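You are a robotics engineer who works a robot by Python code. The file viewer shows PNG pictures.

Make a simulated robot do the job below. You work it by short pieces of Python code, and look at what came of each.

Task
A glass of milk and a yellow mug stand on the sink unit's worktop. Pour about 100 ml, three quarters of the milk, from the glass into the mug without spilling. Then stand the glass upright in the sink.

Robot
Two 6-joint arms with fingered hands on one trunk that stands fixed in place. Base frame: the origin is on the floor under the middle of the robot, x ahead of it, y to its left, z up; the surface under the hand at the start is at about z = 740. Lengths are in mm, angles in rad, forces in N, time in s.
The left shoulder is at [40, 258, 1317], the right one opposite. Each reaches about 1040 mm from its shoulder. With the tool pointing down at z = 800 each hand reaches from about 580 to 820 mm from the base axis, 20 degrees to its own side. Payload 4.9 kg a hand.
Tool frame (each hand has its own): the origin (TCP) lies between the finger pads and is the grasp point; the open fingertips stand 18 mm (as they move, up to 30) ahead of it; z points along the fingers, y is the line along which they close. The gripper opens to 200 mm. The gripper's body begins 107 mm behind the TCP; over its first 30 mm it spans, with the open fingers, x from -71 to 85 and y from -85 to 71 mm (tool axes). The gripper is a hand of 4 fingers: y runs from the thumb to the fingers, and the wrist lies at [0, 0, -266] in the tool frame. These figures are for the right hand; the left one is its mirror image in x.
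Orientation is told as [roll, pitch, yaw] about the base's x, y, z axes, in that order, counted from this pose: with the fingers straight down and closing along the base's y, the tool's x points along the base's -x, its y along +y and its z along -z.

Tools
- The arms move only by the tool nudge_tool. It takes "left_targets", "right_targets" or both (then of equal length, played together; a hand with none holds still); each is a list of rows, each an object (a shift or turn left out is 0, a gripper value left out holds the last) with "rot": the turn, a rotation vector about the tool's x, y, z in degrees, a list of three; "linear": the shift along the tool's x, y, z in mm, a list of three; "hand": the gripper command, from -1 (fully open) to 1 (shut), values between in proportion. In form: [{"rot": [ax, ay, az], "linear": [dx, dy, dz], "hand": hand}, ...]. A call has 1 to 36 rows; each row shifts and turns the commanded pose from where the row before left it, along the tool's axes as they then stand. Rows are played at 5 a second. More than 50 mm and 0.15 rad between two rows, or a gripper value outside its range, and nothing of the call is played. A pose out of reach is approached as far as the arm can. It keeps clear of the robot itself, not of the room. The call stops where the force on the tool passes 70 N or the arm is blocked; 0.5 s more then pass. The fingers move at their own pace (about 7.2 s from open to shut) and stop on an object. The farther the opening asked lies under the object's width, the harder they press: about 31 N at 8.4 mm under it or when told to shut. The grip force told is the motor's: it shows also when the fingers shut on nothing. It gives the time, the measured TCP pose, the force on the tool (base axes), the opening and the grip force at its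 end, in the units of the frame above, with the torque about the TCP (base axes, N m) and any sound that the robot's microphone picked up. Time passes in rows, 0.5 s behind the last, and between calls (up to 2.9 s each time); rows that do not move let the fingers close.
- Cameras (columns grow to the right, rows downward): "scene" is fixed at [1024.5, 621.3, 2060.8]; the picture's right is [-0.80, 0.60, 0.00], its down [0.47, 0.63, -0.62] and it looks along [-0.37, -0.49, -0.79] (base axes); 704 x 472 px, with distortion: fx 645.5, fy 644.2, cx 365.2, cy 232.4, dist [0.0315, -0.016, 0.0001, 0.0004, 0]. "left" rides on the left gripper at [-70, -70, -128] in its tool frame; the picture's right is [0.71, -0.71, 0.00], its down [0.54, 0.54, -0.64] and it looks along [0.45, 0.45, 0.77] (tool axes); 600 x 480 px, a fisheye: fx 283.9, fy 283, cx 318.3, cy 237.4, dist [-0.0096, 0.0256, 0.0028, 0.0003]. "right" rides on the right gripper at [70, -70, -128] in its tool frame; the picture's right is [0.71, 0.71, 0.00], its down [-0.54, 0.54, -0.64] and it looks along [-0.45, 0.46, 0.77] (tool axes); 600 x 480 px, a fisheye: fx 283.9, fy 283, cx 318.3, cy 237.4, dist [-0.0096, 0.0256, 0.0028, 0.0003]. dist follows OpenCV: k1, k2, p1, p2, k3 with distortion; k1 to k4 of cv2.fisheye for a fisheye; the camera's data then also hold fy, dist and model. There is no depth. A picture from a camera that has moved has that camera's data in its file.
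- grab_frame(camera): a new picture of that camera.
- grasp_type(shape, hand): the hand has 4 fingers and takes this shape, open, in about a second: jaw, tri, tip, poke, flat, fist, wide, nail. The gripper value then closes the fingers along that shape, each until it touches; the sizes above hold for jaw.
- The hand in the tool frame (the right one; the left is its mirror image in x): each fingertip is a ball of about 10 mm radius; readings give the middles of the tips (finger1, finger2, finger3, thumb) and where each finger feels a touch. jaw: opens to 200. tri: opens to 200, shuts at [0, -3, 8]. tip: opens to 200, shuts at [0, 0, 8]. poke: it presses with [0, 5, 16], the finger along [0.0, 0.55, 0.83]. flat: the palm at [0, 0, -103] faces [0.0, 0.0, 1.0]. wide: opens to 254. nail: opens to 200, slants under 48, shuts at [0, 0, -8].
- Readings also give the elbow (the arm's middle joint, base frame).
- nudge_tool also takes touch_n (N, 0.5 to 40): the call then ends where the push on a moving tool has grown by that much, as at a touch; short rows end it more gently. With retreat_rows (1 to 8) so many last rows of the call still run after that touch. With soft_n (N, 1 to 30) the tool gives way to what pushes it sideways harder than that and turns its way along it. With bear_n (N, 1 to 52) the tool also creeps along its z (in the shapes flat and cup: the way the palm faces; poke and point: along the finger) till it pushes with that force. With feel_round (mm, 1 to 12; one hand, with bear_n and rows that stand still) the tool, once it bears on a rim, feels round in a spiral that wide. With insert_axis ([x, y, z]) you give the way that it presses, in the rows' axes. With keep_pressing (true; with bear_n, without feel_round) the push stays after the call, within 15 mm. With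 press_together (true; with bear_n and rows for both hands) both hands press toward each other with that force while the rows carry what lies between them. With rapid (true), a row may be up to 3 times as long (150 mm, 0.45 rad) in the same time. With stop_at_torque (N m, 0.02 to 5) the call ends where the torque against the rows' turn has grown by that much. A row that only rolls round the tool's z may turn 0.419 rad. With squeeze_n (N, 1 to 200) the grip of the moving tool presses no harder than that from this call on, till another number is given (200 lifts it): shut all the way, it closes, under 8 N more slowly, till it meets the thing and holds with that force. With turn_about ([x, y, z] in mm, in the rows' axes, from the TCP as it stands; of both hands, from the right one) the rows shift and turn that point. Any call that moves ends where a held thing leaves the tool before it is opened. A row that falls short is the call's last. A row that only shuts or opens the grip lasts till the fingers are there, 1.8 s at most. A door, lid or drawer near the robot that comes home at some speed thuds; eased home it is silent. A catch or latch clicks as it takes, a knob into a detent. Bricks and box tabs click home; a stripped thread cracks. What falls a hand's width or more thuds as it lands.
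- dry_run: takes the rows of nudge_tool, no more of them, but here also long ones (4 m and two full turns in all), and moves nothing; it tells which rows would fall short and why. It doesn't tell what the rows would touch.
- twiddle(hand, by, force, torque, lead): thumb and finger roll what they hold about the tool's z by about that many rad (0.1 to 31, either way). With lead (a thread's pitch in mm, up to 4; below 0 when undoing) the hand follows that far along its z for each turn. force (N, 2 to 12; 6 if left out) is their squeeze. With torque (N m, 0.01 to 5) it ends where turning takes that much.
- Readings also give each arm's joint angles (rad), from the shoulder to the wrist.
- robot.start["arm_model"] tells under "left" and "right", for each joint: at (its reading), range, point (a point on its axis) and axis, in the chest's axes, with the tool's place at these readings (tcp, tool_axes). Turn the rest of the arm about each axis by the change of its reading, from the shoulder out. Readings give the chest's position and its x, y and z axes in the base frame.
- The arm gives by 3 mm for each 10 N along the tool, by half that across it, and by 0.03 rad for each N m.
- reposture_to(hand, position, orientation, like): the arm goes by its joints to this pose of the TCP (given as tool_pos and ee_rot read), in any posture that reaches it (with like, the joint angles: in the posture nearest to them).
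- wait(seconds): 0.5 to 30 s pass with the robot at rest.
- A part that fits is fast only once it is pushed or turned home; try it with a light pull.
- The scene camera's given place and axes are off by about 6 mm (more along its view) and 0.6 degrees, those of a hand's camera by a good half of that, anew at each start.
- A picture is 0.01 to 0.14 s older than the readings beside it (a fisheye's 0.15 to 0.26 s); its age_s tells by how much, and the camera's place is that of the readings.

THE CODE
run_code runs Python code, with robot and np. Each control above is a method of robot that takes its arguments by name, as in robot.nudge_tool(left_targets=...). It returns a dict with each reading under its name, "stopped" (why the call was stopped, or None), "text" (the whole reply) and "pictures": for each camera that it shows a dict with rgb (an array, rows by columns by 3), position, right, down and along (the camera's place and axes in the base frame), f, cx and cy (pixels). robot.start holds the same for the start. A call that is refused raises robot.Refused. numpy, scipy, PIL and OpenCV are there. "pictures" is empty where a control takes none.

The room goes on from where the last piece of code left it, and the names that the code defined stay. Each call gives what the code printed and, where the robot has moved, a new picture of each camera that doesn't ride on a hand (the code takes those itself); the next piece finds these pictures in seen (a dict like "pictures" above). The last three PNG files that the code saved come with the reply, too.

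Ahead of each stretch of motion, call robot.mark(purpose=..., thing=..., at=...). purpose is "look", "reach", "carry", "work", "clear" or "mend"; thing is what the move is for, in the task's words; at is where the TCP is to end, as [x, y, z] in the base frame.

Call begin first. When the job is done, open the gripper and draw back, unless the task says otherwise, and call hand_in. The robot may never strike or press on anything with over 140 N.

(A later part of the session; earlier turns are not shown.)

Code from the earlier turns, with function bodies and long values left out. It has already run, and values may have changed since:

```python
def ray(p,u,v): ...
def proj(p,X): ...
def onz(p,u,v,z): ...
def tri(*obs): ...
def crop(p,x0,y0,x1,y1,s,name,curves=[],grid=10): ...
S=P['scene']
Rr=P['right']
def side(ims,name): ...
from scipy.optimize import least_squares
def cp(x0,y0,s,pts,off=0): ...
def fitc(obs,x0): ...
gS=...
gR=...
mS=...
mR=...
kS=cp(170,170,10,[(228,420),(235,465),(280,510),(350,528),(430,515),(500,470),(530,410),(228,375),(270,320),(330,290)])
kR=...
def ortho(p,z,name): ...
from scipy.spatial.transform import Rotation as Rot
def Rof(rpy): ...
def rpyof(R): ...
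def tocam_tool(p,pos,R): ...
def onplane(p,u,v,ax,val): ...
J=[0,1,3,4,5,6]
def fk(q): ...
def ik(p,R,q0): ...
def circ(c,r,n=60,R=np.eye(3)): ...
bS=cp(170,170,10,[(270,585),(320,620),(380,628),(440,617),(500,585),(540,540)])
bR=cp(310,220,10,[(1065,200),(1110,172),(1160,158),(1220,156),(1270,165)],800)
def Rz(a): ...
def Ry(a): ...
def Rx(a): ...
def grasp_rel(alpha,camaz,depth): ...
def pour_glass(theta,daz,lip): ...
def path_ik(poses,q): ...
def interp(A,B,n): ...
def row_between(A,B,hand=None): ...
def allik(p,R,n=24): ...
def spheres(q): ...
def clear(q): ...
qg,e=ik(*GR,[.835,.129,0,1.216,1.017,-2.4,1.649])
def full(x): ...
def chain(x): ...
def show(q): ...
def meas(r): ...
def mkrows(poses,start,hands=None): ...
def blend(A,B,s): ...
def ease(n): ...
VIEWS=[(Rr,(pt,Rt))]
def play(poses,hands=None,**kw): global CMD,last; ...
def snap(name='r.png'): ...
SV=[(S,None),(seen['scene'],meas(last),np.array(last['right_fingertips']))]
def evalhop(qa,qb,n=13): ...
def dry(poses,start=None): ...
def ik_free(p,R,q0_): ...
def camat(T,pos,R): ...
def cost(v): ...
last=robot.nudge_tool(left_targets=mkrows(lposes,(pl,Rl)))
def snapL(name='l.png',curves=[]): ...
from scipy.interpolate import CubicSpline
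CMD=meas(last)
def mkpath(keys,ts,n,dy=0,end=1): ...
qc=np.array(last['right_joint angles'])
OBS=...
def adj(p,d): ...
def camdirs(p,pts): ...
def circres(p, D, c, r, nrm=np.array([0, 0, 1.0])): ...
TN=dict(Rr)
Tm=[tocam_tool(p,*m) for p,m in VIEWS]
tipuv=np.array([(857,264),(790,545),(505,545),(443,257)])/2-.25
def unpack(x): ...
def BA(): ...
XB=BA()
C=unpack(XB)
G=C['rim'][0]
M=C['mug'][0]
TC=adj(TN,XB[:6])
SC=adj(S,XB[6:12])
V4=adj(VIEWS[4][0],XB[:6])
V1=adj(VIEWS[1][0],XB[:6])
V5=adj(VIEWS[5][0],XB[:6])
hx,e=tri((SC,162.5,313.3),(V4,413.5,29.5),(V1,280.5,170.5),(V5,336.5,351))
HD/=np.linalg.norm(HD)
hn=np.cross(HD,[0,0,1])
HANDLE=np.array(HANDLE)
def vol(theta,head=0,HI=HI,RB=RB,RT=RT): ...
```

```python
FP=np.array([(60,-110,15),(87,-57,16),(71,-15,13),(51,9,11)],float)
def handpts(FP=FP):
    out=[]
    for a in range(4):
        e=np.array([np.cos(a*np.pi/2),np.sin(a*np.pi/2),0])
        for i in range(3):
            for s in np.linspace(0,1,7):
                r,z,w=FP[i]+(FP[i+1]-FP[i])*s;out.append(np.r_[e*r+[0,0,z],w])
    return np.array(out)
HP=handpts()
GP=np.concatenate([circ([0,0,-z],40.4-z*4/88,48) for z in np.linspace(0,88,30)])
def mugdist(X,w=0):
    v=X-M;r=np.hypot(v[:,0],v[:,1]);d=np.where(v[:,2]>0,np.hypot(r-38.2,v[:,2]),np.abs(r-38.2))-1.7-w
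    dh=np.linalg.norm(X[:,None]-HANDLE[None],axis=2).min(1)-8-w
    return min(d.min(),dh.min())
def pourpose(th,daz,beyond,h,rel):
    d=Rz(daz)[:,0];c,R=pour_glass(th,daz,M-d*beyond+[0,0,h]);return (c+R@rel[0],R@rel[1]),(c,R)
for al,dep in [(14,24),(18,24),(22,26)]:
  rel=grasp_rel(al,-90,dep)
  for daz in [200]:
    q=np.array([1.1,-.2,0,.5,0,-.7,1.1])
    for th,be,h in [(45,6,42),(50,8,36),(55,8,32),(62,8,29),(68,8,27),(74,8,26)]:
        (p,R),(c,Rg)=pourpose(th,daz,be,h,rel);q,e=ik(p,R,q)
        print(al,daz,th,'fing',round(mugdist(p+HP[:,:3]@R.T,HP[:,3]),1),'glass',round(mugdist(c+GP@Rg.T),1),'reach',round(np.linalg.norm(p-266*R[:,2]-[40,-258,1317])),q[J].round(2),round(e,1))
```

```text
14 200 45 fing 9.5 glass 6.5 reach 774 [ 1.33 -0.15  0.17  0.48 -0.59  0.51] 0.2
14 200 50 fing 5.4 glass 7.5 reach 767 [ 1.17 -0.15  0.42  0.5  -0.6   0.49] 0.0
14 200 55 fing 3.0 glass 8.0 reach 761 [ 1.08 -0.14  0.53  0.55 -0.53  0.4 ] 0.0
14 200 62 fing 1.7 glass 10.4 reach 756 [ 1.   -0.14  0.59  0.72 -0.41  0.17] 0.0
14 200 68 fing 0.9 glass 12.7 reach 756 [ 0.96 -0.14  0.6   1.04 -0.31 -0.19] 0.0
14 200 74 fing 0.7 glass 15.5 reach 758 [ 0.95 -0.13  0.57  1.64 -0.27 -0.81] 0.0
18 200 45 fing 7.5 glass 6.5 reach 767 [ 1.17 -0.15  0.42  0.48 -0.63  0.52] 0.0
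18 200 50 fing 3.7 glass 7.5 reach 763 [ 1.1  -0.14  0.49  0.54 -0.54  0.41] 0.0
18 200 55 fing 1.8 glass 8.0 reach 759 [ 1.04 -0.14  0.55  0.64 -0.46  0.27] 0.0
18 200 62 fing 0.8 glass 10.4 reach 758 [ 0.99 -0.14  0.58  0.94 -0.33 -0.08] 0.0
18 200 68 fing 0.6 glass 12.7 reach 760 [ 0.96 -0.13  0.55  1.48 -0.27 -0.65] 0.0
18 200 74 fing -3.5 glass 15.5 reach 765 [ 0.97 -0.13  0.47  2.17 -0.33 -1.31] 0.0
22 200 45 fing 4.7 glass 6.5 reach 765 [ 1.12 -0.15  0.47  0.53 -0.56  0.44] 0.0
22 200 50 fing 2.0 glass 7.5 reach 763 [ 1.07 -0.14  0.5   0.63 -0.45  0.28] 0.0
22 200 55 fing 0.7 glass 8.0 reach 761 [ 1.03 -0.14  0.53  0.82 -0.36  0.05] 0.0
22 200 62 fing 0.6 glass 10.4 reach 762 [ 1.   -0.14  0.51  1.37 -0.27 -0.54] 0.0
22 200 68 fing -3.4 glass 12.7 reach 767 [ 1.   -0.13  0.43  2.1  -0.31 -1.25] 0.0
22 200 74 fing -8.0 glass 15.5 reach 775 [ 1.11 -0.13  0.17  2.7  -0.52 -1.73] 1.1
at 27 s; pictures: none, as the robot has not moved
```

```python
from scipy.interpolate import PchipInterpolator
REL=grasp_rel(14,-90,25);GR=(G+Rz(180)@REL[0],Rz(180)@REL[1])
def above(al,back,dy=0):
    R_=Rx(dy)@Rz(180)@grasp_rel(al,-90,25)[1];return G+[0,0,-25]-R_[:,2]*8+np.array([-.18,0,1])*back,R_
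qg,_=ik(*GR,qg);qa,_=ik(*above(15,35),qg);qb,_=ik(*above(21,80,5),qg)
qn,_=ik(*CMD,qc)
c=CubicSpline([0,.38,.72,.88,1],np.array([qn,full(np.array([.44,.64,1.92,1.9,-1.85,1.32])),qb,qa,qg]),bc_type='natural')
n=25;tt=np.linspace(0,1,n+1)[1:];tt=.25*tt+.75*ease(n)
poses=[fk(c(t))[:2] for t in tt];poses[-1]=GR
HPo=handpts(np.array([(60,-110,15),(90,-58,16),(80,-16,13),(62,9,11)],float));GW=G+GP
cl=[(np.linalg.norm((p+HPo[:,:3]@R.T)[:,None]-GW[None],axis=2).min(1)-HPo[:,3]).min() for p,R in poses]
print(np.round(cl));print(min(clear(c(t)) for t in tt),np.array([c(t) for t in tt]).min(0))
hands=[-.25]*(n-5)+[-.2,-.15,-.1,-.05,-.02]
d=dry(poses);print(d['text'])
if 'fall short' not in d['text'] and min(cl)>8:
    robot.mark(purpose='reach',thing='glass of milk',at=GR[0].tolist())
    play(poses,hands);p=snap();snapL()
    crop(adj(p,XB[:6]),180,60,460,300,4,'a.png',[(circ(*C[k]),(255,0,0)) for k in ['rim','milk','mb']],grid=20)
```

```text
[264. 261. 255. 246. 235. 221. 203. 179. 153. 125.  96.  74.  60.  50.
  44.  38.  31.  24.  18.  14.  10.   8.   9.  10.  11.]
97.64048831919857 [ 0.106  0.131  0.     1.276  0.959 -2.461  0.557]
every row is in reach
right fingertips at the last pose, as now bent (base frame): [[806.0, -275.0, 988.0], [806.0, -376.0, 988.0], [707.0, -376.0, 963.0], [707.0, -274.0, 963.0]]
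at 27 s; pictures: scene
```

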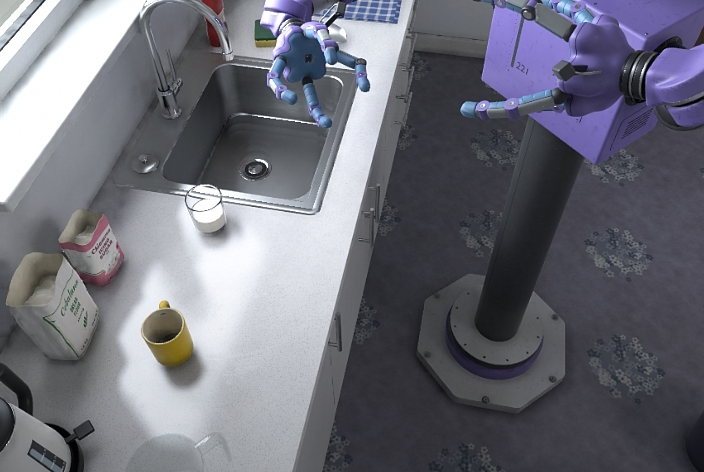

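```python
hands=[-.25]*(n-3)+[-.19,-.13,-.07]
robot.mark(purpose='reach',thing='glass of milk',at=GR[0].tolist())
play(poses,hands);p=snap();snapL()
crop(adj(p,XB[:6]),180,60,460,300,4,'a.png',[(circ(*C[k]),(255,0,0)) for k in ['rim','milk','mb']],grid=20)
```

```text
time: 32.2
right_tool_pos: [753.8, -324.9, 982.8]
right_ee_rot: [0.175, 0.17, -2.342]
right_wrist_force: [1.2, 0.4, -0.1]
right_ft_torque: [0.04, 0.02, 0.02]
right_gripper_width: 98.9
right_finger_force: 0.1
right_shape: jaw
right_fingertips: [[57.6, 0.4, 6.6], [0.0, 57.1, 6.7], [-57.4, -0.4, 6.8], [0.0, -58.8, 8.5]]
right_joint angles: [0.792, 0.129, 0.0, 1.276, 0.958, -2.306, 1.592]
right_elbow: [326.1, -305.4, 1074.9]
right joints allow a turn about the tool's z of: [1.396, -4.538]
stops so far: 1
stopped None err [-1.273  1.212 -1.205] [-0.098  0.056 -0.055]
at 32 s; pictures: scene, r.png, l.png, a.png
```

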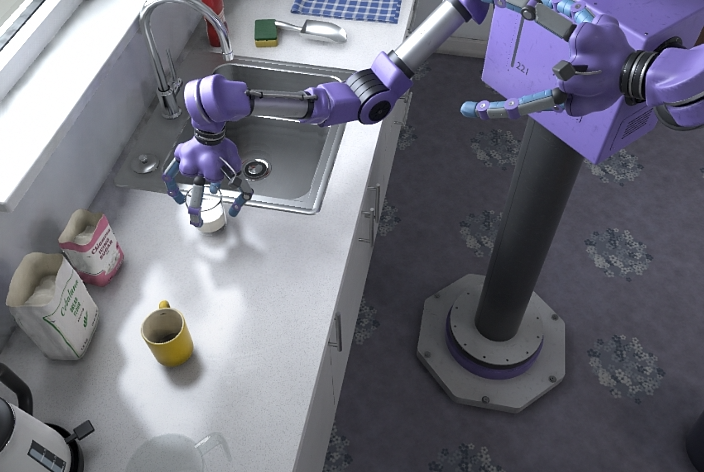

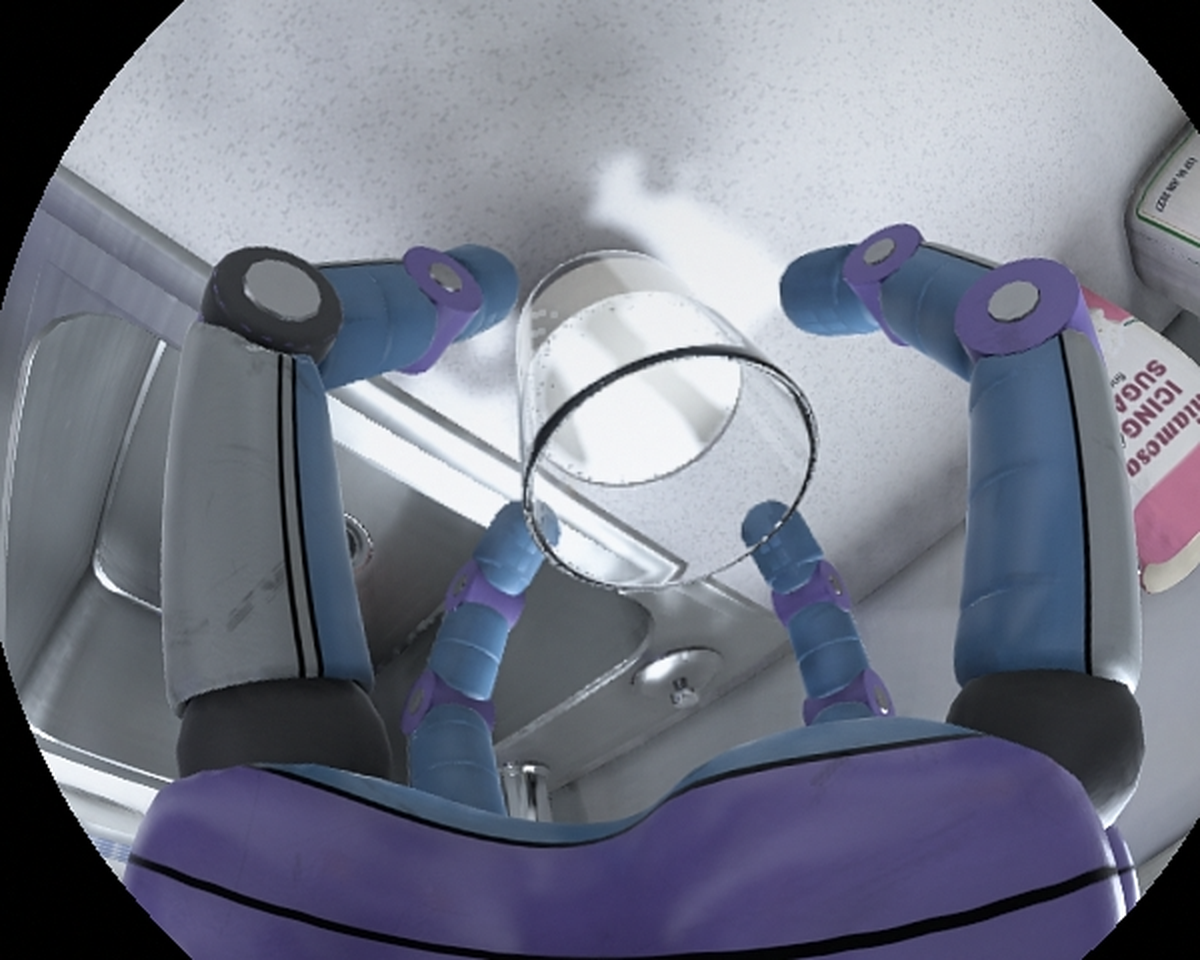

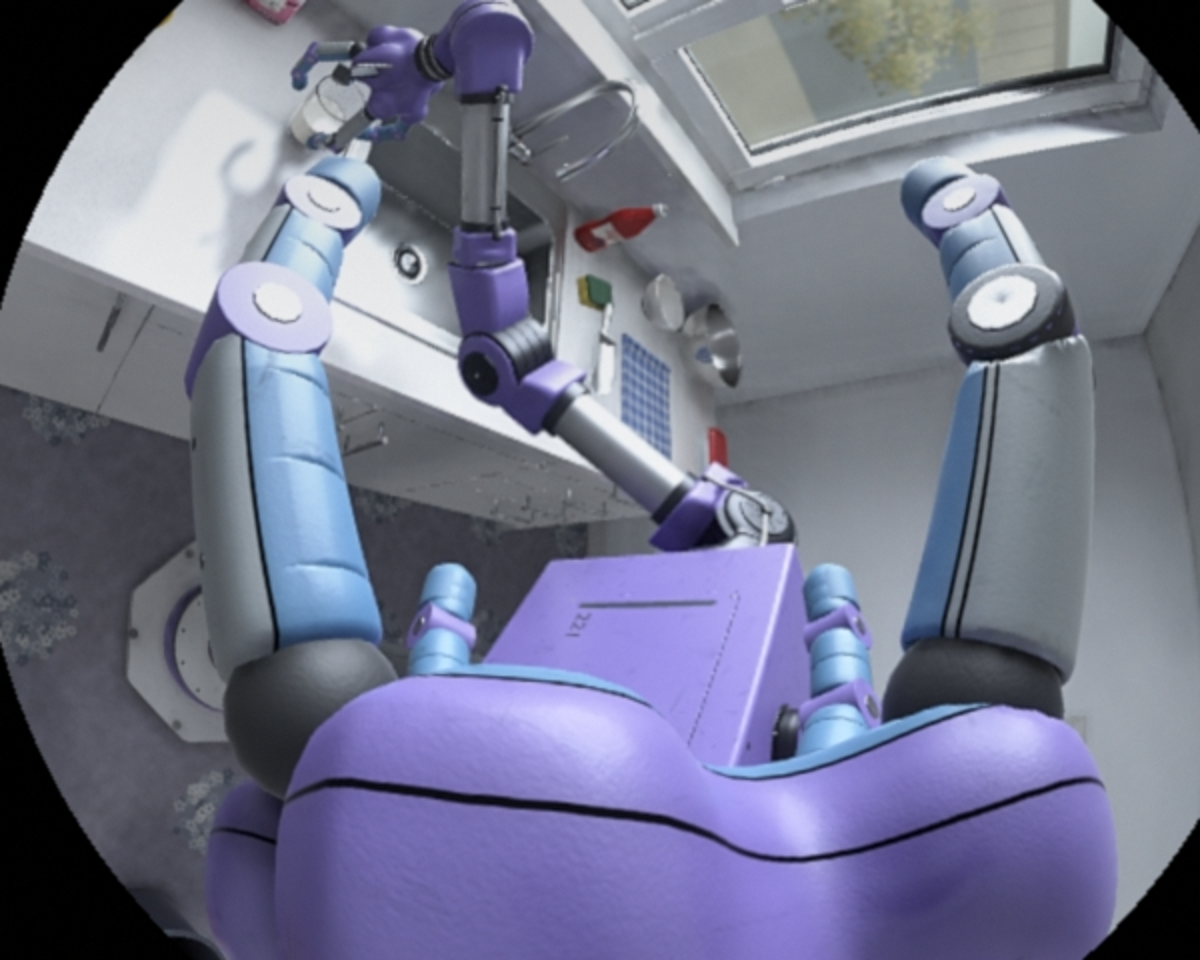

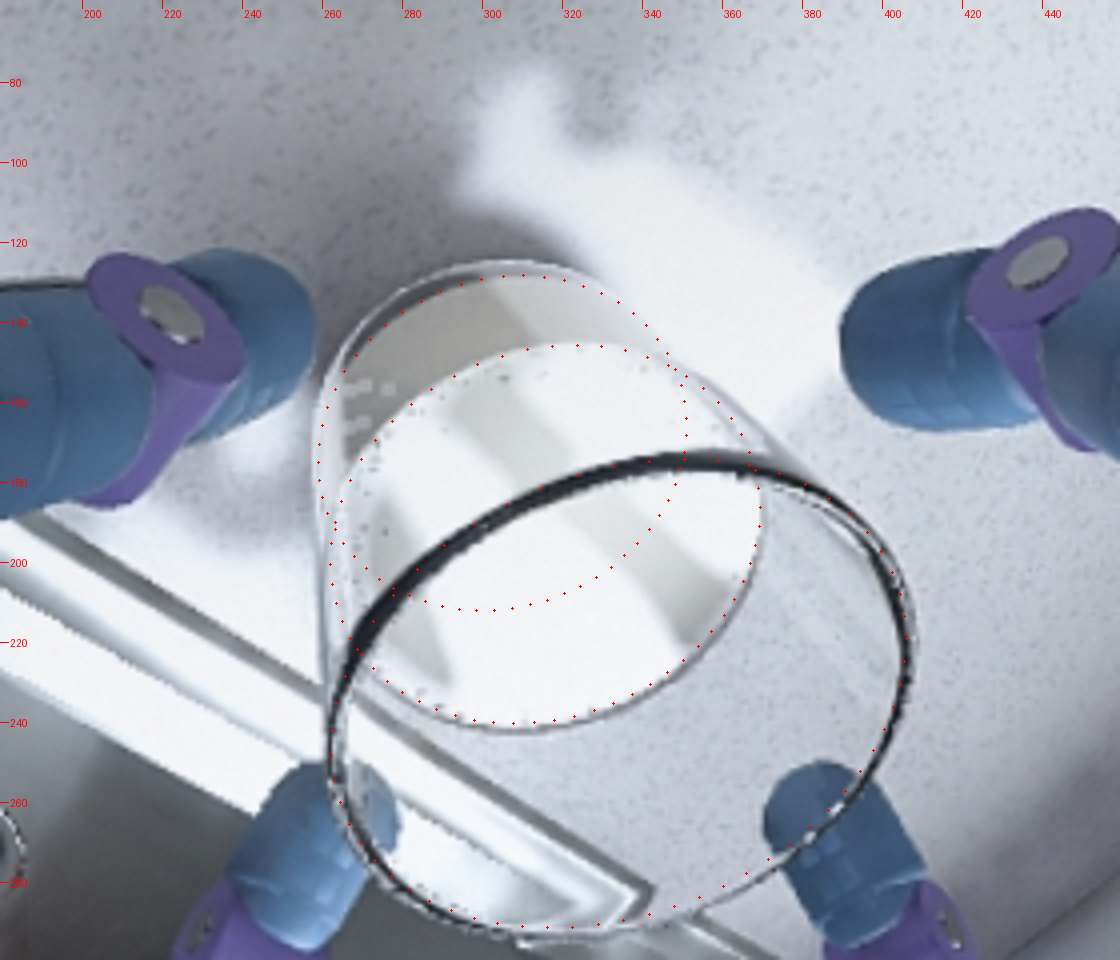

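```python
OBS+=[(6,'rim',cp(180,60,4,[(335,760),(345,685),(390,605),(470,533),(570,483),(690,460),(790,480),(870,535),(906,640),(895,725),(840,810),(740,887),(640,922),(500,932),(420,905),(360,845)])),
(6,'milk',cp(180,60,4,[(345,490),(385,425),(440,380),(510,350),(580,344),(650,358),(761,520),(738,605),(680,672),(600,716),(520,728),(440,714),(385,680)])),
(6,'mb',cp(180,60,4,[(345,375),(380,332),(425,298),(475,279),(520,275),(570,282)])),
(6,'base',cp(180,60,4,[(318,400),(340,350),(385,300),(440,270),(510,258),(570,266)]))]
XB=BA();C=unpack(XB);TC=adj(TN,XB[:6]);SC=adj(S,XB[6:12])
print(C['rim'][0]-G,C['mug'][0]-M)
robot.mark(purpose='reach',thing='glass of milk',at=GR[0].tolist())
play([CMD]*4,1.0,squeeze_n=24);p=snap()
crop(adj(p,XB[:6]),180,60,460,300,4,'a.png',[(circ(*C[k]),(255,0,0)) for k in ['rim','milk','mb']],grid=20)
```

```text
hand [-2.57   1.294  4.55  -0.267 -0.171  0.079] scene [  2.623  -0.118 -13.231  -0.148  -0.041  -0.292] tips [74.225  9.965] rms 0.8933193996810626
{'rim': (array([ 756.66 , -326.211, 1002.222]), np.float64(39.050647579449006)), 'milk': (array([ 756.66 , -326.211,  957.6  ]), np.float64(35.607784449219814)), 'mb': (array([ 756.66 , -326.211,  922.017]), np.float64(34.81343521263943)), 'base': (array([ 756.66 , -326.211,  913.414]), np.float64(35.58653763022653)), 'mug': (array([ 969.108,  -82.803, 1006.26 ]), np.float64(38.12959500900975)), 'mugb': (array([969.108, -82.803, 914.414]), np.float64(38.32664944714621))}
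[0.55  0.873 0.63  0.071 0.08  0.071 4.703 4.752 6.497 0.176 0.194 0.198
 0.788 0.565 1.551 0.985 0.9   0.158 1.025 0.148 1.432 0.447 1.407 0.367
 1.037 0.262 0.754 0.749 1.419]
[-0.348 -0.098  0.979] [-0.368 -0.329  0.286]
time: 34.5
right_tool_pos: [754.0, -324.4, 983.8]
right_ee_rot: [0.171, 0.171, -2.344]
right_wrist_force: [0.1, 0.7, 0.8]
right_mean force: [-0.06, 0.03, 0.06]
right_ft_torque: [0.04, 0.14, 0.0]
right_gripper_width: 71.0
right_finger_force: 24.1
right_shape: jaw
right_fingertips: [[43.8, 0.3, 6.6], [-0.5, 48.6, 8.5], [-46.2, -0.3, 8.1], [-0.3, -42.9, 7.9]]
right_touch: [[36.3, 0.0, 5.7], [-0.2, 41.8, 6.3], [-39.6, 0.2, 8.6], [-0.8, -35.8, 8.5]]
right_joint angles: [0.792, 0.127, 0.0, 1.272, 0.96, -2.307, 1.595]
right_elbow: [328.4, -308.8, 1078.8]
right joints allow a turn about the tool's z of: [1.396, -4.538]
stops so far: 1
stopped None err [-1.073  1.712 -0.205] [ 0.101  0.178 -0.131]
at 34 s; pictures: scene, r.png, a.png
```

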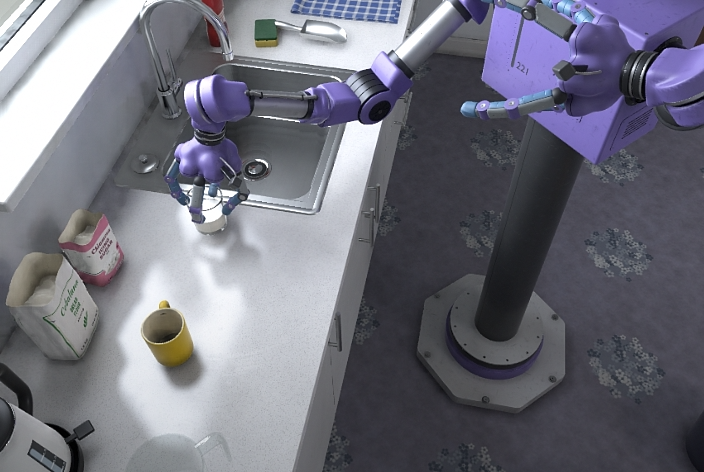

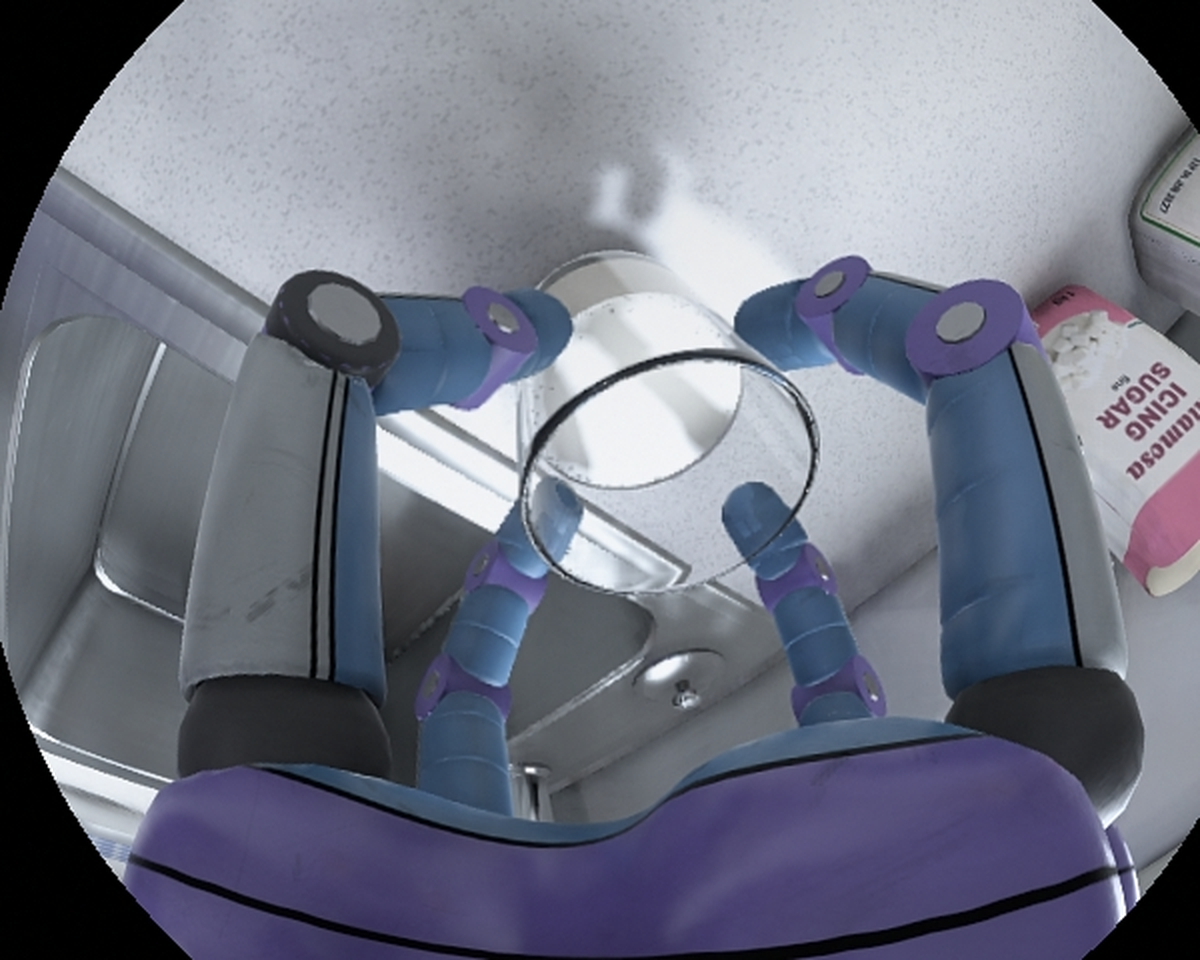

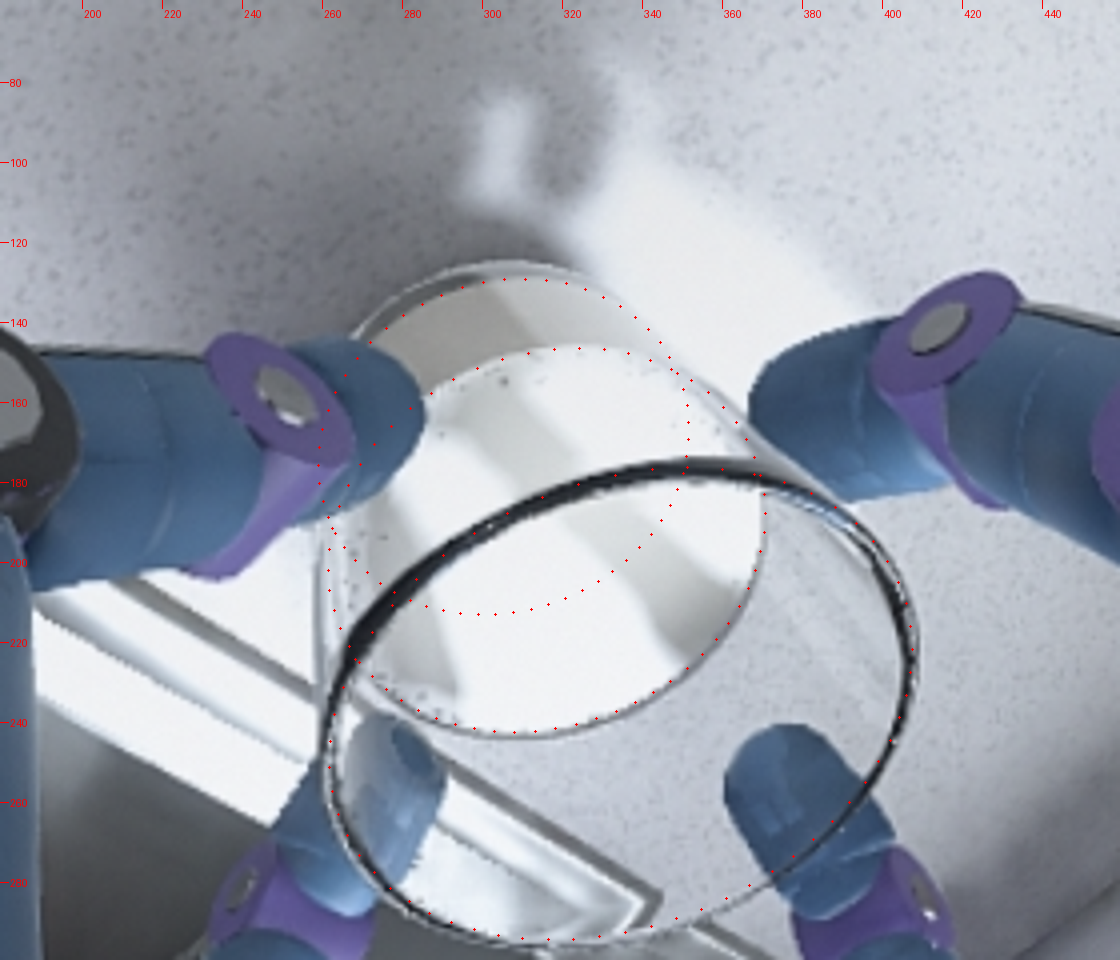

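```python
G=C['rim'][0];M=C['mug'][0];RG=39.05
for n_,uv,y in [('pip',(961,321),-14),('dip',(829,283),-12),('tip',(776,325),0)]:
    print(n_,onplane(TC,uv[0]/2-.25,uv[1]/2-.25,1,y))
for n_,uv,y in [('thumb pip',(343,312),14),('dip',(503,317),12),('tip',(531,328),0)]:
    print(n_,onplane(TC,uv[0]/2-.25,uv[1]/2-.25,0,y))
def fitglass(obs,x0=None):
    # glass pose in the tool frame, from circles seen by the hand camera
    Ds=[(camdirs(TC,pts),k) for k,pts in obs]
    def un(x):
        ax=np.array([x[3],x[4],-1]);return x[:3],ax/np.linalg.norm(ax)
    def res(x):
        c,ax=un(x);return np.concatenate([circres(TC,D,c+ax*(C[k][0][2]-G[2]),C[k][1],ax) for D,k in Ds])
    s=least_squares(res,[4,4,-17,.17,.17]);return un(s.x)+(np.std(s.fun),)
pm,Rm=meas(last)
gc=Rm.T@(G-pm);gax=Rm.T@[0,0,1.];print('glass in tool',gc,gax)
print(fitglass([('rim',cp(180,60,4,[(329,770),(342,690),(390,605),(470,538),(570,488),(690,467),(790,487),(870,542),(910,650),(897,735),(840,822),(740,895),(560,944),(420,915),(355,855)])),
 ('mb',cp(180,60,4,[(380,338),(425,303),(475,282),(520,278),(570,284)])),('base',cp(180,60,4,[(385,304),(440,273),(510,260),(570,268)]))]))
def relfrom(gc,gax):
    lx=np.array([-1,-1,0.]);lx-=gax*(lx@gax);lx/=np.linalg.norm(lx);Rg=np.stack([lx,np.cross(gax,lx),gax],1)
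    return -Rg.T@gc,Rg.T
REL=relfrom(gc,gax);print(REL[0],grasp_rel(14,-90,25)[0])
```

```text
pip [ 78.628 -14.    -54.227]
dip [ 65.419 -12.    -14.007]
tip [47.215  0.     9.067]
thumb pip [ 14.    -79.842 -53.452]
dip [ 12.    -55.833 -18.237]
tip [  0.    -44.416  10.97 ]
glass in tool [  3.689   6.195 -17.255] [ 0.17   0.168 -0.971]
(array([  4.603,   5.47 , -18.67 ]), array([ 0.165,  0.163, -0.973]), np.float64(0.4050857395437016))
[  2.665  -1.803 -18.422] [  1.935   0.    -17.238]
at 34 s; pictures: none, as the robot has not moved
```

```python
HP=handpts(np.array([(60,-110,15),(81,-54,16),(66,-14,13),(47,9,11.5)],float))
DAZ=200
def ease5(n):
    t=np.linspace(0,1,n+1)[1:];return t**3*(10-15*t+6*t*t)
def check(items,q,every=1):
    for i,((p,R),(c,Rg)) in enumerate(items):
        q,e=ik(p,R,q);W=c+GP@Rg.T
        if i%every==0 or i==len(items)-1:
            print(i,'tilt',round(np.degrees(np.arccos(min(1,Rg[2,2]))),1),p.round(),'fing',round(mugdist(p+HP[:,:3]@R.T,HP[:,3]),1),'glass',round(mugdist(W),1),'low',round(W[:,2].min()),'reach',round(np.linalg.norm(p-266*R[:,2]-[40,-258,1317])),q[J].round(2),round(e,1),'elz',round(fk(q)[2][3][2]),'tap',round(clear(q)))
    return q
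# glass pose that goes with the commanded tool pose
Rg0=CMD[1]@REL[1].T;c0=CMD[0]-Rg0@REL[0]
(_,_),(c1,Rg1)=pourpose(41,DAZ,-12,66,REL);print(c0,c1)
n=26;items=[]
for s_ in .3*ease(n)+.7*ease5(n):
    B_=np.array([c0,c0+[0,0,45],c0+[40,60,85],c1+[-40,-60,22],c1]);w=np.array([(1-s_)**4,4*s_*(1-s_)**3,6*s_**2*(1-s_)**2,4*s_**3*(1-s_),s_**4])
    c_=w@B_;f=w@np.array([0,0,.27,.82,1]);Rg=Rz(180+(DAZ-180)*f)@Ry(41*f)@Rot.from_rotvec((1-f)*Rot.from_matrix(Rz(-180)@Rg0).as_rotvec()).as_matrix()
    items.append(((c_+Rg@REL[0],Rg@REL[1]),(c_,Rg)))
q=check(items,np.array(last['right_joint angles']),2)
pl_=[pourpose(th,DAZ,be,h,REL) for th,be,h in [(44,-6,57),(47,0,48),(50,5,41),(55,8,35),(62,8,33),(68,7,32),(73,5,32)]]
check(pl_,q)
print(dry([i[0] for i in items+pl_])['text'])
```

```text
[ 757.679 -327.885 1002.439] [ 985.526  -76.828 1097.879]
0 tilt 0.2 [ 755. -326.  984.] fing 179.1 glass 212.3 low 915 reach 659 [ 0.79  0.13  1.28  0.96 -2.3   1.59] 0.0 elz 1080 tap 189
2 tilt 0.2 [ 755. -326.  988.] fing 179.8 glass 212.3 low 918 reach 658 [ 0.8   0.13  1.28  0.97 -2.31  1.6 ] 0.0 elz 1082 tap 189
4 tilt 0.5 [ 756. -325.  996.] fing 180.3 glass 210.9 low 926 reach 657 [ 0.81  0.13  1.28  0.98 -2.33  1.61] 0.0 elz 1084 tap 190
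6 tilt 1.5 [ 761. -319. 1009.] fing 177.3 glass 203.8 low 938 reach 656 [ 0.82  0.12  1.29  0.98 -2.34  1.61] 0.0 elz 1088 tap 195
8 tilt 4.0 [ 773. -305. 1026.] fing 167.5 glass 183.5 low 954 reach 655 [ 0.84  0.1   1.29  0.94 -2.3   1.57] 0.0 elz 1093 tap 206
10 tilt 8.6 [ 798. -278. 1044.] fing 146.7 glass 143.4 low 971 reach 658 [ 0.87  0.05  1.28  0.85 -2.19  1.48] 0.0 elz 1101 tap 225
12 tilt 15.2 [ 836. -240. 1062.] fing 113.1 glass 87.3 low 986 reach 668 [ 0.9  -0.    1.23  0.72 -1.99  1.33] 0.0 elz 1112 tap 251
14 tilt 22.8 [ 882. -194. 1077.] fing 87.8 glass 36.9 low 999 reach 687 [ 0.95 -0.06  1.12  0.59 -1.73  1.17] 0.0 elz 1127 tap 276
16 tilt 29.9 [ 926. -149. 1085.] fing 51.0 glass 10.8 low 1008 reach 712 [ 1.01 -0.1   0.97  0.51 -1.46  1.02] 0.0 elz 1147 tap 295
18 tilt 35.3 [ 960. -113. 1088.] fing 37.5 glass 4.2 low 1011 reach 735 [ 1.08 -0.13  0.81  0.46 -1.23  0.89] 0.0 elz 1170 tap 309
20 tilt 38.7 [ 981.  -89. 1086.] fing 35.2 glass 4.6 low 1011 reach 751 [ 1.14 -0.14  0.65  0.44 -1.05  0.8 ] 0.0 elz 1192 tap 316
22 tilt 40.4 [ 991.  -77. 1084.] fing 32.1 glass 2.9 low 1009 reach 760 [ 1.18 -0.15  0.55  0.44 -0.95  0.74] 0.0 elz 1207 tap 320
24 tilt 41.0 [ 994.  -72. 1082.] fing 30.6 glass 5.9 low 1008 reach 763 [ 1.2  -0.15  0.51  0.44 -0.91  0.72] 0.0 elz 1213 tap 322
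25 tilt 41.0 [ 994.  -72. 1082.] fing 30.5 glass 6.1 low 1008 reach 763 [ 1.2  -0.15  0.5   0.44 -0.91  0.72] 0.0 elz 1214 tap 322
0 tilt 44.0 [ 999.  -70. 1075.] fing 22.5 glass 8.1 low 1002 reach 763 [ 1.17 -0.15  0.5   0.44 -0.82  0.66] 0.0 elz 1205 tap 321
1 tilt 47.0 [1004.  -68. 1068.] fing 14.2 glass 8.8 low 996 reach 764 [ 1.16 -0.15  0.49  0.46 -0.73  0.6 ] 0.0 elz 1199 tap 320
2 tilt 50.0 [1008.  -67. 1063.] fing 7.9 glass 9.4 low 993 reach 765 [ 1.14 -0.15  0.48  0.48 -0.64  0.52] 0.0 elz 1193 tap 319
3 tilt 55.0 [1010.  -66. 1060.] fing 3.4 glass 10.4 low 993 reach 762 [ 1.08 -0.15  0.52  0.55 -0.54  0.4 ] 0.0 elz 1174 tap 318
4 tilt 62.0 [1007.  -67. 1063.] fing 2.1 glass 13.8 low 1000 reach 756 [ 1.01 -0.14  0.59  0.71 -0.42  0.19] 0.0 elz 1147 tap 317
5 tilt 68.0 [1004.  -68. 1065.] fing 1.0 glass 16.8 low 1008 reach 755 [ 0.96 -0.14  0.61  1.   -0.32 -0.15] 0.0 elz 1132 tap 316
6 tilt 73.0 [1000.  -70. 1068.] fing 0.5 glass 19.7 low 1015 reach 754 [ 0.93 -0.14  0.62  1.41 -0.28 -0.57] 0.0 elz 1123 tap 315
every row is in reach
right fingertips at the last pose, as now bent (base frame): [[997.0, -37.0, 1098.0], [1020.0, -98.0, 1101.0], [1016.0, -98.0, 1035.0], [995.0, -39.0, 1037.0]]
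at 34 s; pictures: scene
```

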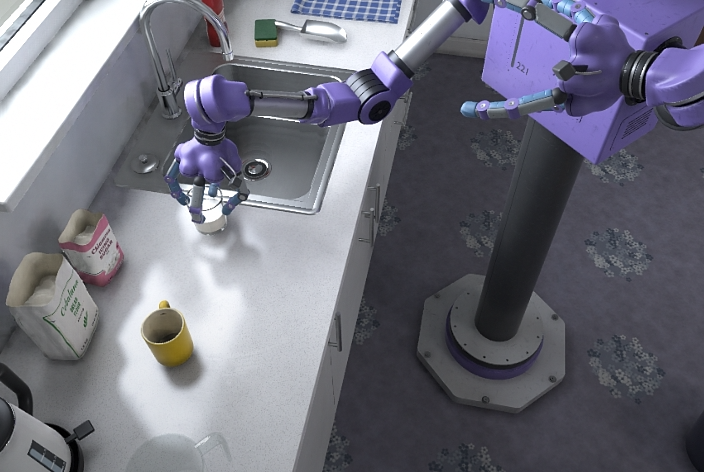

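```python
(_,_),(c1,Rg1)=pourpose(40,DAZ,-12,80,REL)
items=[]
for s_ in .3*ease(n)+.7*ease5(n):
    B_=np.array([c0,c0+[0,0,50],c0+[40,60,95],c1+[-40,-60,24],c1]);w=np.array([(1-s_)**4,4*s_*(1-s_)**3,6*s_**2*(1-s_)**2,4*s_**3*(1-s_),s_**4])
    c_=w@B_;f=w@np.array([0,0,.27,.82,1]);Rg=Rz(180+(DAZ-180)*f)@Ry(40*f)@Rot.from_rotvec((1-f)*Rot.from_matrix(Rz(-180)@Rg0).as_rotvec()).as_matrix()
    items.append(((c_+Rg@REL[0],Rg@REL[1]),(c_,Rg)))
mc=min(mugdist(c_+GP@Rg.T) for _,(c_,Rg) in items);d=dry([i[0] for i in items]);print(mc,d['text'])
def rimview(name='a.png',extra=[]):
    p,m=VIEWS[-1];cam=adj(p,XB[:6]);t=dict(TC);t['rgb']=p['rgb']
    Rg=REL[1].T;c=-Rg@REL[0]
    cur=[(circ(c+Rg[:,2]*(C[k][0][2]-G[2]),C[k][1],R=Rg),(255,0,0)) for k in ['rim','mb']]
    A=np.stack([t[k] for k in ['right','down','along']],1)@np.stack([cam[k] for k in ['right','down','along']],1).T
    cur.append(((circ(*C['mug'])-cam['position'])@A.T+t['position'],(0,0,255)))
    return crop(t,150,80,450,340,4,name,cur+extra,grid=20)
if mc>12 and 'fall short' not in d['text']:
    robot.mark(purpose='carry',thing='glass of milk, to the yellow mug',at=items[-1][0][0].tolist())
    play([i[0] for i in items]);snap();rimview()
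```

```text
14.28694396620932 every row is in reach
right fingertips at the last pose, as now bent (base frame): [[1006.0, -34.0, 1116.0], [1031.0, -94.0, 1118.0], [993.0, -106.0, 1064.0], [973.0, -47.0, 1066.0]]
time: 39.8
right_tool_pos: [994.7, -71.9, 1095.3]
right_ee_rot: [0.764, 0.608, -1.764]
right_wrist_force: [0.9, -0.1, -4.5]
right_ft_torque: [-0.04, 0.08, 0.04]
right_gripper_width: 71.0
right_finger_force: 24.6
right_shape: jaw
right_fingertips: [[42.9, -0.5, 6.9], [-1.2, 48.1, 8.1], [-46.2, -0.3, 8.1], [-0.3, -42.9, 7.9]]
right_touch: [[37.3, 0.3, 6.4], [-1.0, 42.2, 6.7], [-39.7, 0.3, 8.9], [-1.2, -36.1, 7.6]]
right_joint angles: [1.227, -0.155, 0.0, 0.494, 0.429, -0.949, 0.756]
right_elbow: [397.9, -199.4, 1226.2]
right joints allow a turn about the tool's z of: [2.269, -3.665]
stops so far: 1
stopped None err [ 0.165 -0.27  -0.236] [ 0.014  0.185 -0.45 ]
at 40 s; pictures: scene, r.png, a.png
```

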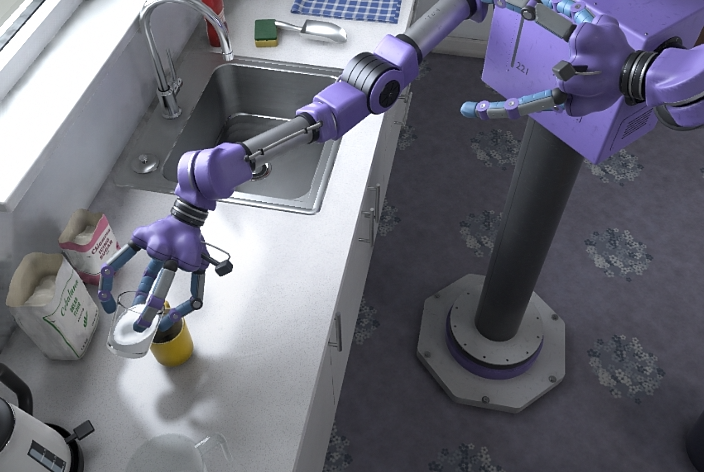

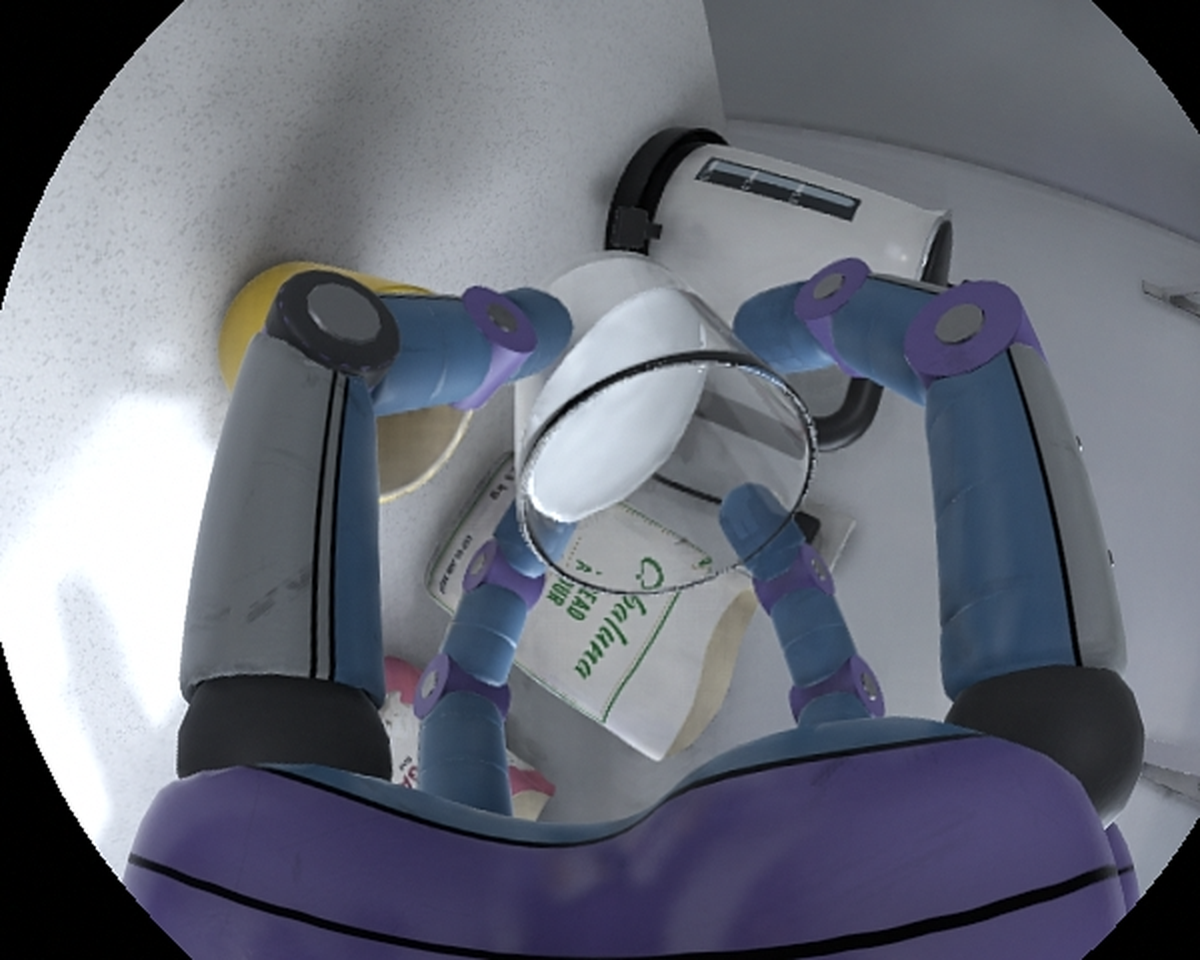

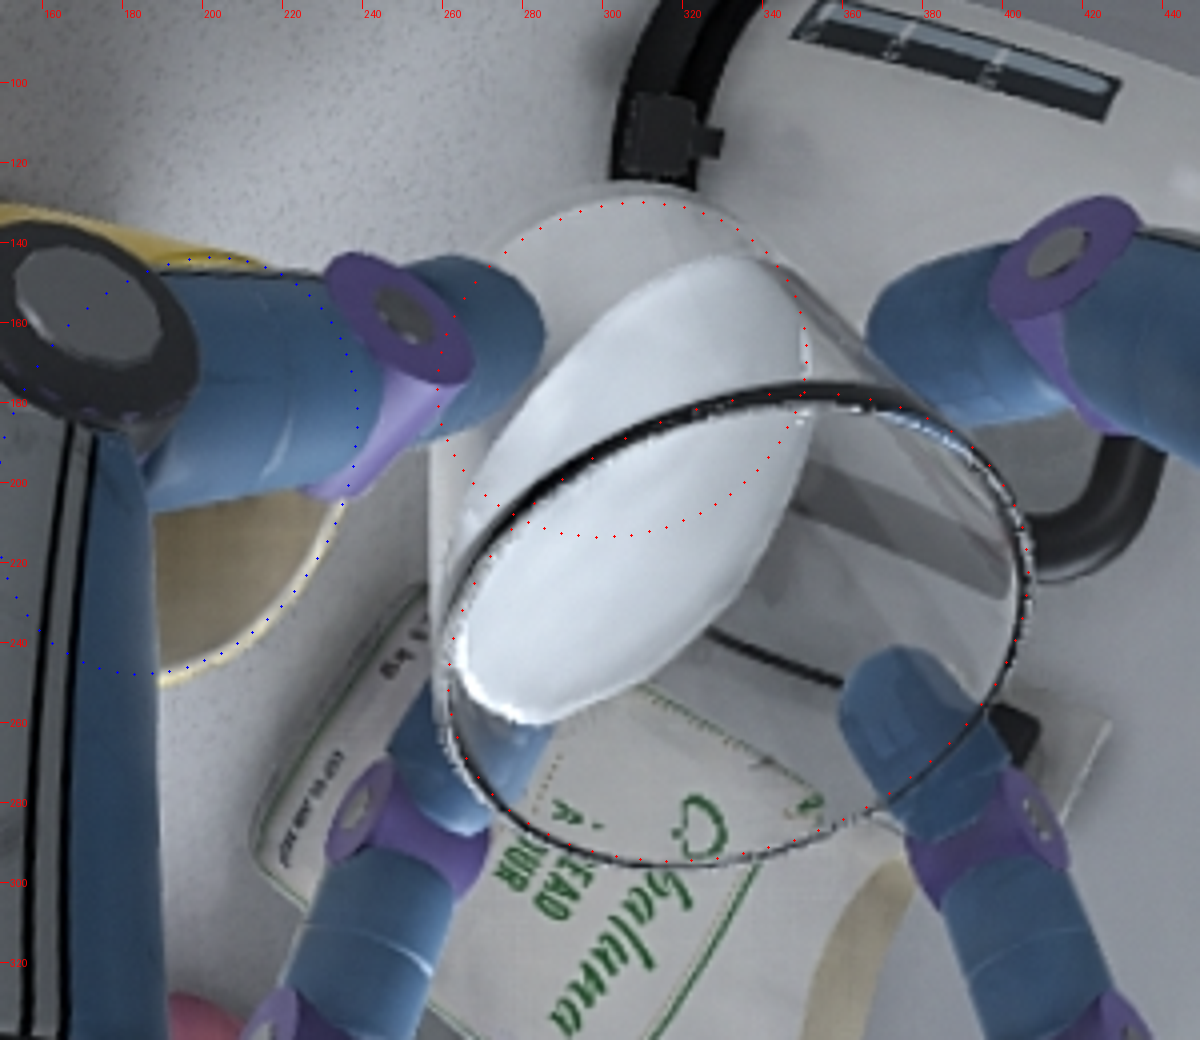

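```python
TH=[40,44,47,50,55,62,68,73,78];BE=[-12,-4,2,6,9,9,8,7,6];HH=[80,62,50,44,41,40,40,40,40]
fb=PchipInterpolator(TH,BE);fh=PchipInterpolator(TH,HH)
def pp(th):return pourpose(th,DAZ,float(fb(th)),float(fh(th)),REL)
ft=PchipInterpolator([-1,0,2,9,16,24,29,32,33],[40,40,41.3,49.5,57,66,70.8,72.2,72.2])
ths=[float(ft(i)) for i in range(1,33)]+[72.2]*3
items=[pp(t) for t in ths];check(items,np.array(last['right_joint angles']),3)
d=dry([i[0] for i in items]);print(d['text'])
if 'fall short' not in d['text']:
    robot.mark(purpose='work',thing='pour milk from the glass into the yellow mug',at=items[-1][0][0].tolist())
    w0=robot.wait(seconds=1.5);print({k:v for k,v in w0.items() if 'right' in k and ('force' in k or 'torque' in k)})
    play([i[0] for i in items]);snap();rimview()
    sc=robot.grab_frame(camera='scene')['pictures']['scene'];crop(sc,90,250,260,400,7,'b.png',grid=20)
```

```text
0 tilt 40.5 [ 995.  -71. 1094.] fing 42.0 glass 14.3 low 1019 reach 764 [ 1.23 -0.15  0.49  0.44 -0.93  0.73] 0.0 elz 1223 tap 323
3 tilt 43.3 [1000.  -70. 1083.] fing 30.5 glass 13.3 low 1009 reach 764 [ 1.2  -0.15  0.49  0.44 -0.84  0.68] 0.0 elz 1213 tap 322
6 tilt 47.1 [1006.  -67. 1070.] fing 16.1 glass 11.6 low 998 reach 765 [ 1.18 -0.15  0.46  0.46 -0.71  0.59] 0.0 elz 1205 tap 320
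9 tilt 50.6 [1010.  -66. 1066.] fing 10.4 glass 12.8 low 996 reach 765 [ 1.14 -0.15  0.47  0.49 -0.63  0.51] 0.0 elz 1194 tap 319
12 tilt 53.8 [1011.  -66. 1066.] fing 9.1 glass 15.2 low 998 reach 763 [ 1.11 -0.15  0.51  0.53 -0.57  0.44] 0.0 elz 1181 tap 318
15 tilt 57.0 [1010.  -66. 1067.] fing 8.7 glass 17.2 low 1001 reach 759 [ 1.06 -0.15  0.55  0.58 -0.52  0.37] 0.0 elz 1166 tap 318
18 tilt 60.4 [1009.  -66. 1069.] fing 8.3 glass 19.4 low 1005 reach 757 [ 1.03 -0.14  0.59  0.65 -0.46  0.27] 0.0 elz 1154 tap 318
21 tilt 63.8 [1007.  -67. 1071.] fing 8.0 glass 21.9 low 1010 reach 755 [ 1.   -0.14  0.61  0.75 -0.4   0.14] 0.0 elz 1144 tap 317
24 tilt 67.1 [1005.  -68. 1073.] fing 7.5 glass 24.0 low 1014 reach 753 [ 0.97 -0.14  0.63  0.9  -0.35 -0.03] 0.0 elz 1135 tap 317
27 tilt 70.1 [1004.  -68. 1074.] fing 7.0 glass 26.1 low 1019 reach 753 [ 0.95 -0.14  0.63  1.09 -0.31 -0.24] 0.0 elz 1129 tap 316
30 tilt 72.0 [1002.  -69. 1075.] fing 6.6 glass 27.3 low 1022 reach 753 [ 0.94 -0.14  0.63  1.25 -0.29 -0.41] 0.0 elz 1126 tap 316
33 tilt 72.2 [1002.  -69. 1075.] fing 6.6 glass 27.4 low 1022 reach 753 [ 0.94 -0.14  0.63  1.27 -0.29 -0.43] 0.0 elz 1126 tap 316
34 tilt 72.2 [1002.  -69. 1075.] fing 6.6 glass 27.4 low 1022 reach 753 [ 0.94 -0.14  0.63  1.27 -0.29 -0.43] 0.0 elz 1126 tap 316
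every row is in reach
right fingertips at the last pose, as now bent (base frame): [[1000.0, -37.0, 1105.0], [1023.0, -98.0, 1108.0], [1018.0, -97.0, 1042.0], [997.0, -38.0, 1044.0]]
{'right_wrist_force': [0.0, 0.2, -4.3], 'right_mean force': [-0.25, -0.07, -4.24], 'right_ft_torque': [0.01, 0.08, 0.0], 'right_finger_force': 24.0}
time: 49.6
right_tool_pos: [1001.7, -69.1, 1074.3]
right_ee_rot: [1.469, 0.787, -1.297]
right_wrist_force: [-0.1, 0.3, -3.4]
right_mean force: [-0.09, -0.11, -3.07]
right_ft_torque: [-0.04, 0.1, 0.0]
right_gripper_width: 71.0
right_finger_force: 24.2
right_shape: jaw
right_fingertips: [[42.9, -0.5, 6.9], [-0.1, 47.5, 8.0], [-46.2, -0.3, 8.1], [-0.3, -42.9, 7.9]]
right_touch: [[37.2, 0.1, 6.4], [-1.1, 41.9, 6.2], [-40.0, 0.5, 8.2], [-0.3, -36.0, 7.8]]
right_joint angles: [0.942, -0.138, 0.0, 0.621, 1.272, -0.283, -0.428]
right_elbow: [359.6, -207.4, 1127.2]
right joints allow a turn about the tool's z of: [3.491, -2.618]
stops so far: 1
stopped None err [-0.456 -0.244 -0.972] [ 0.172  0.207 -0.295]
at 51 s; pictures: scene, r.png, a.png, b.png
```

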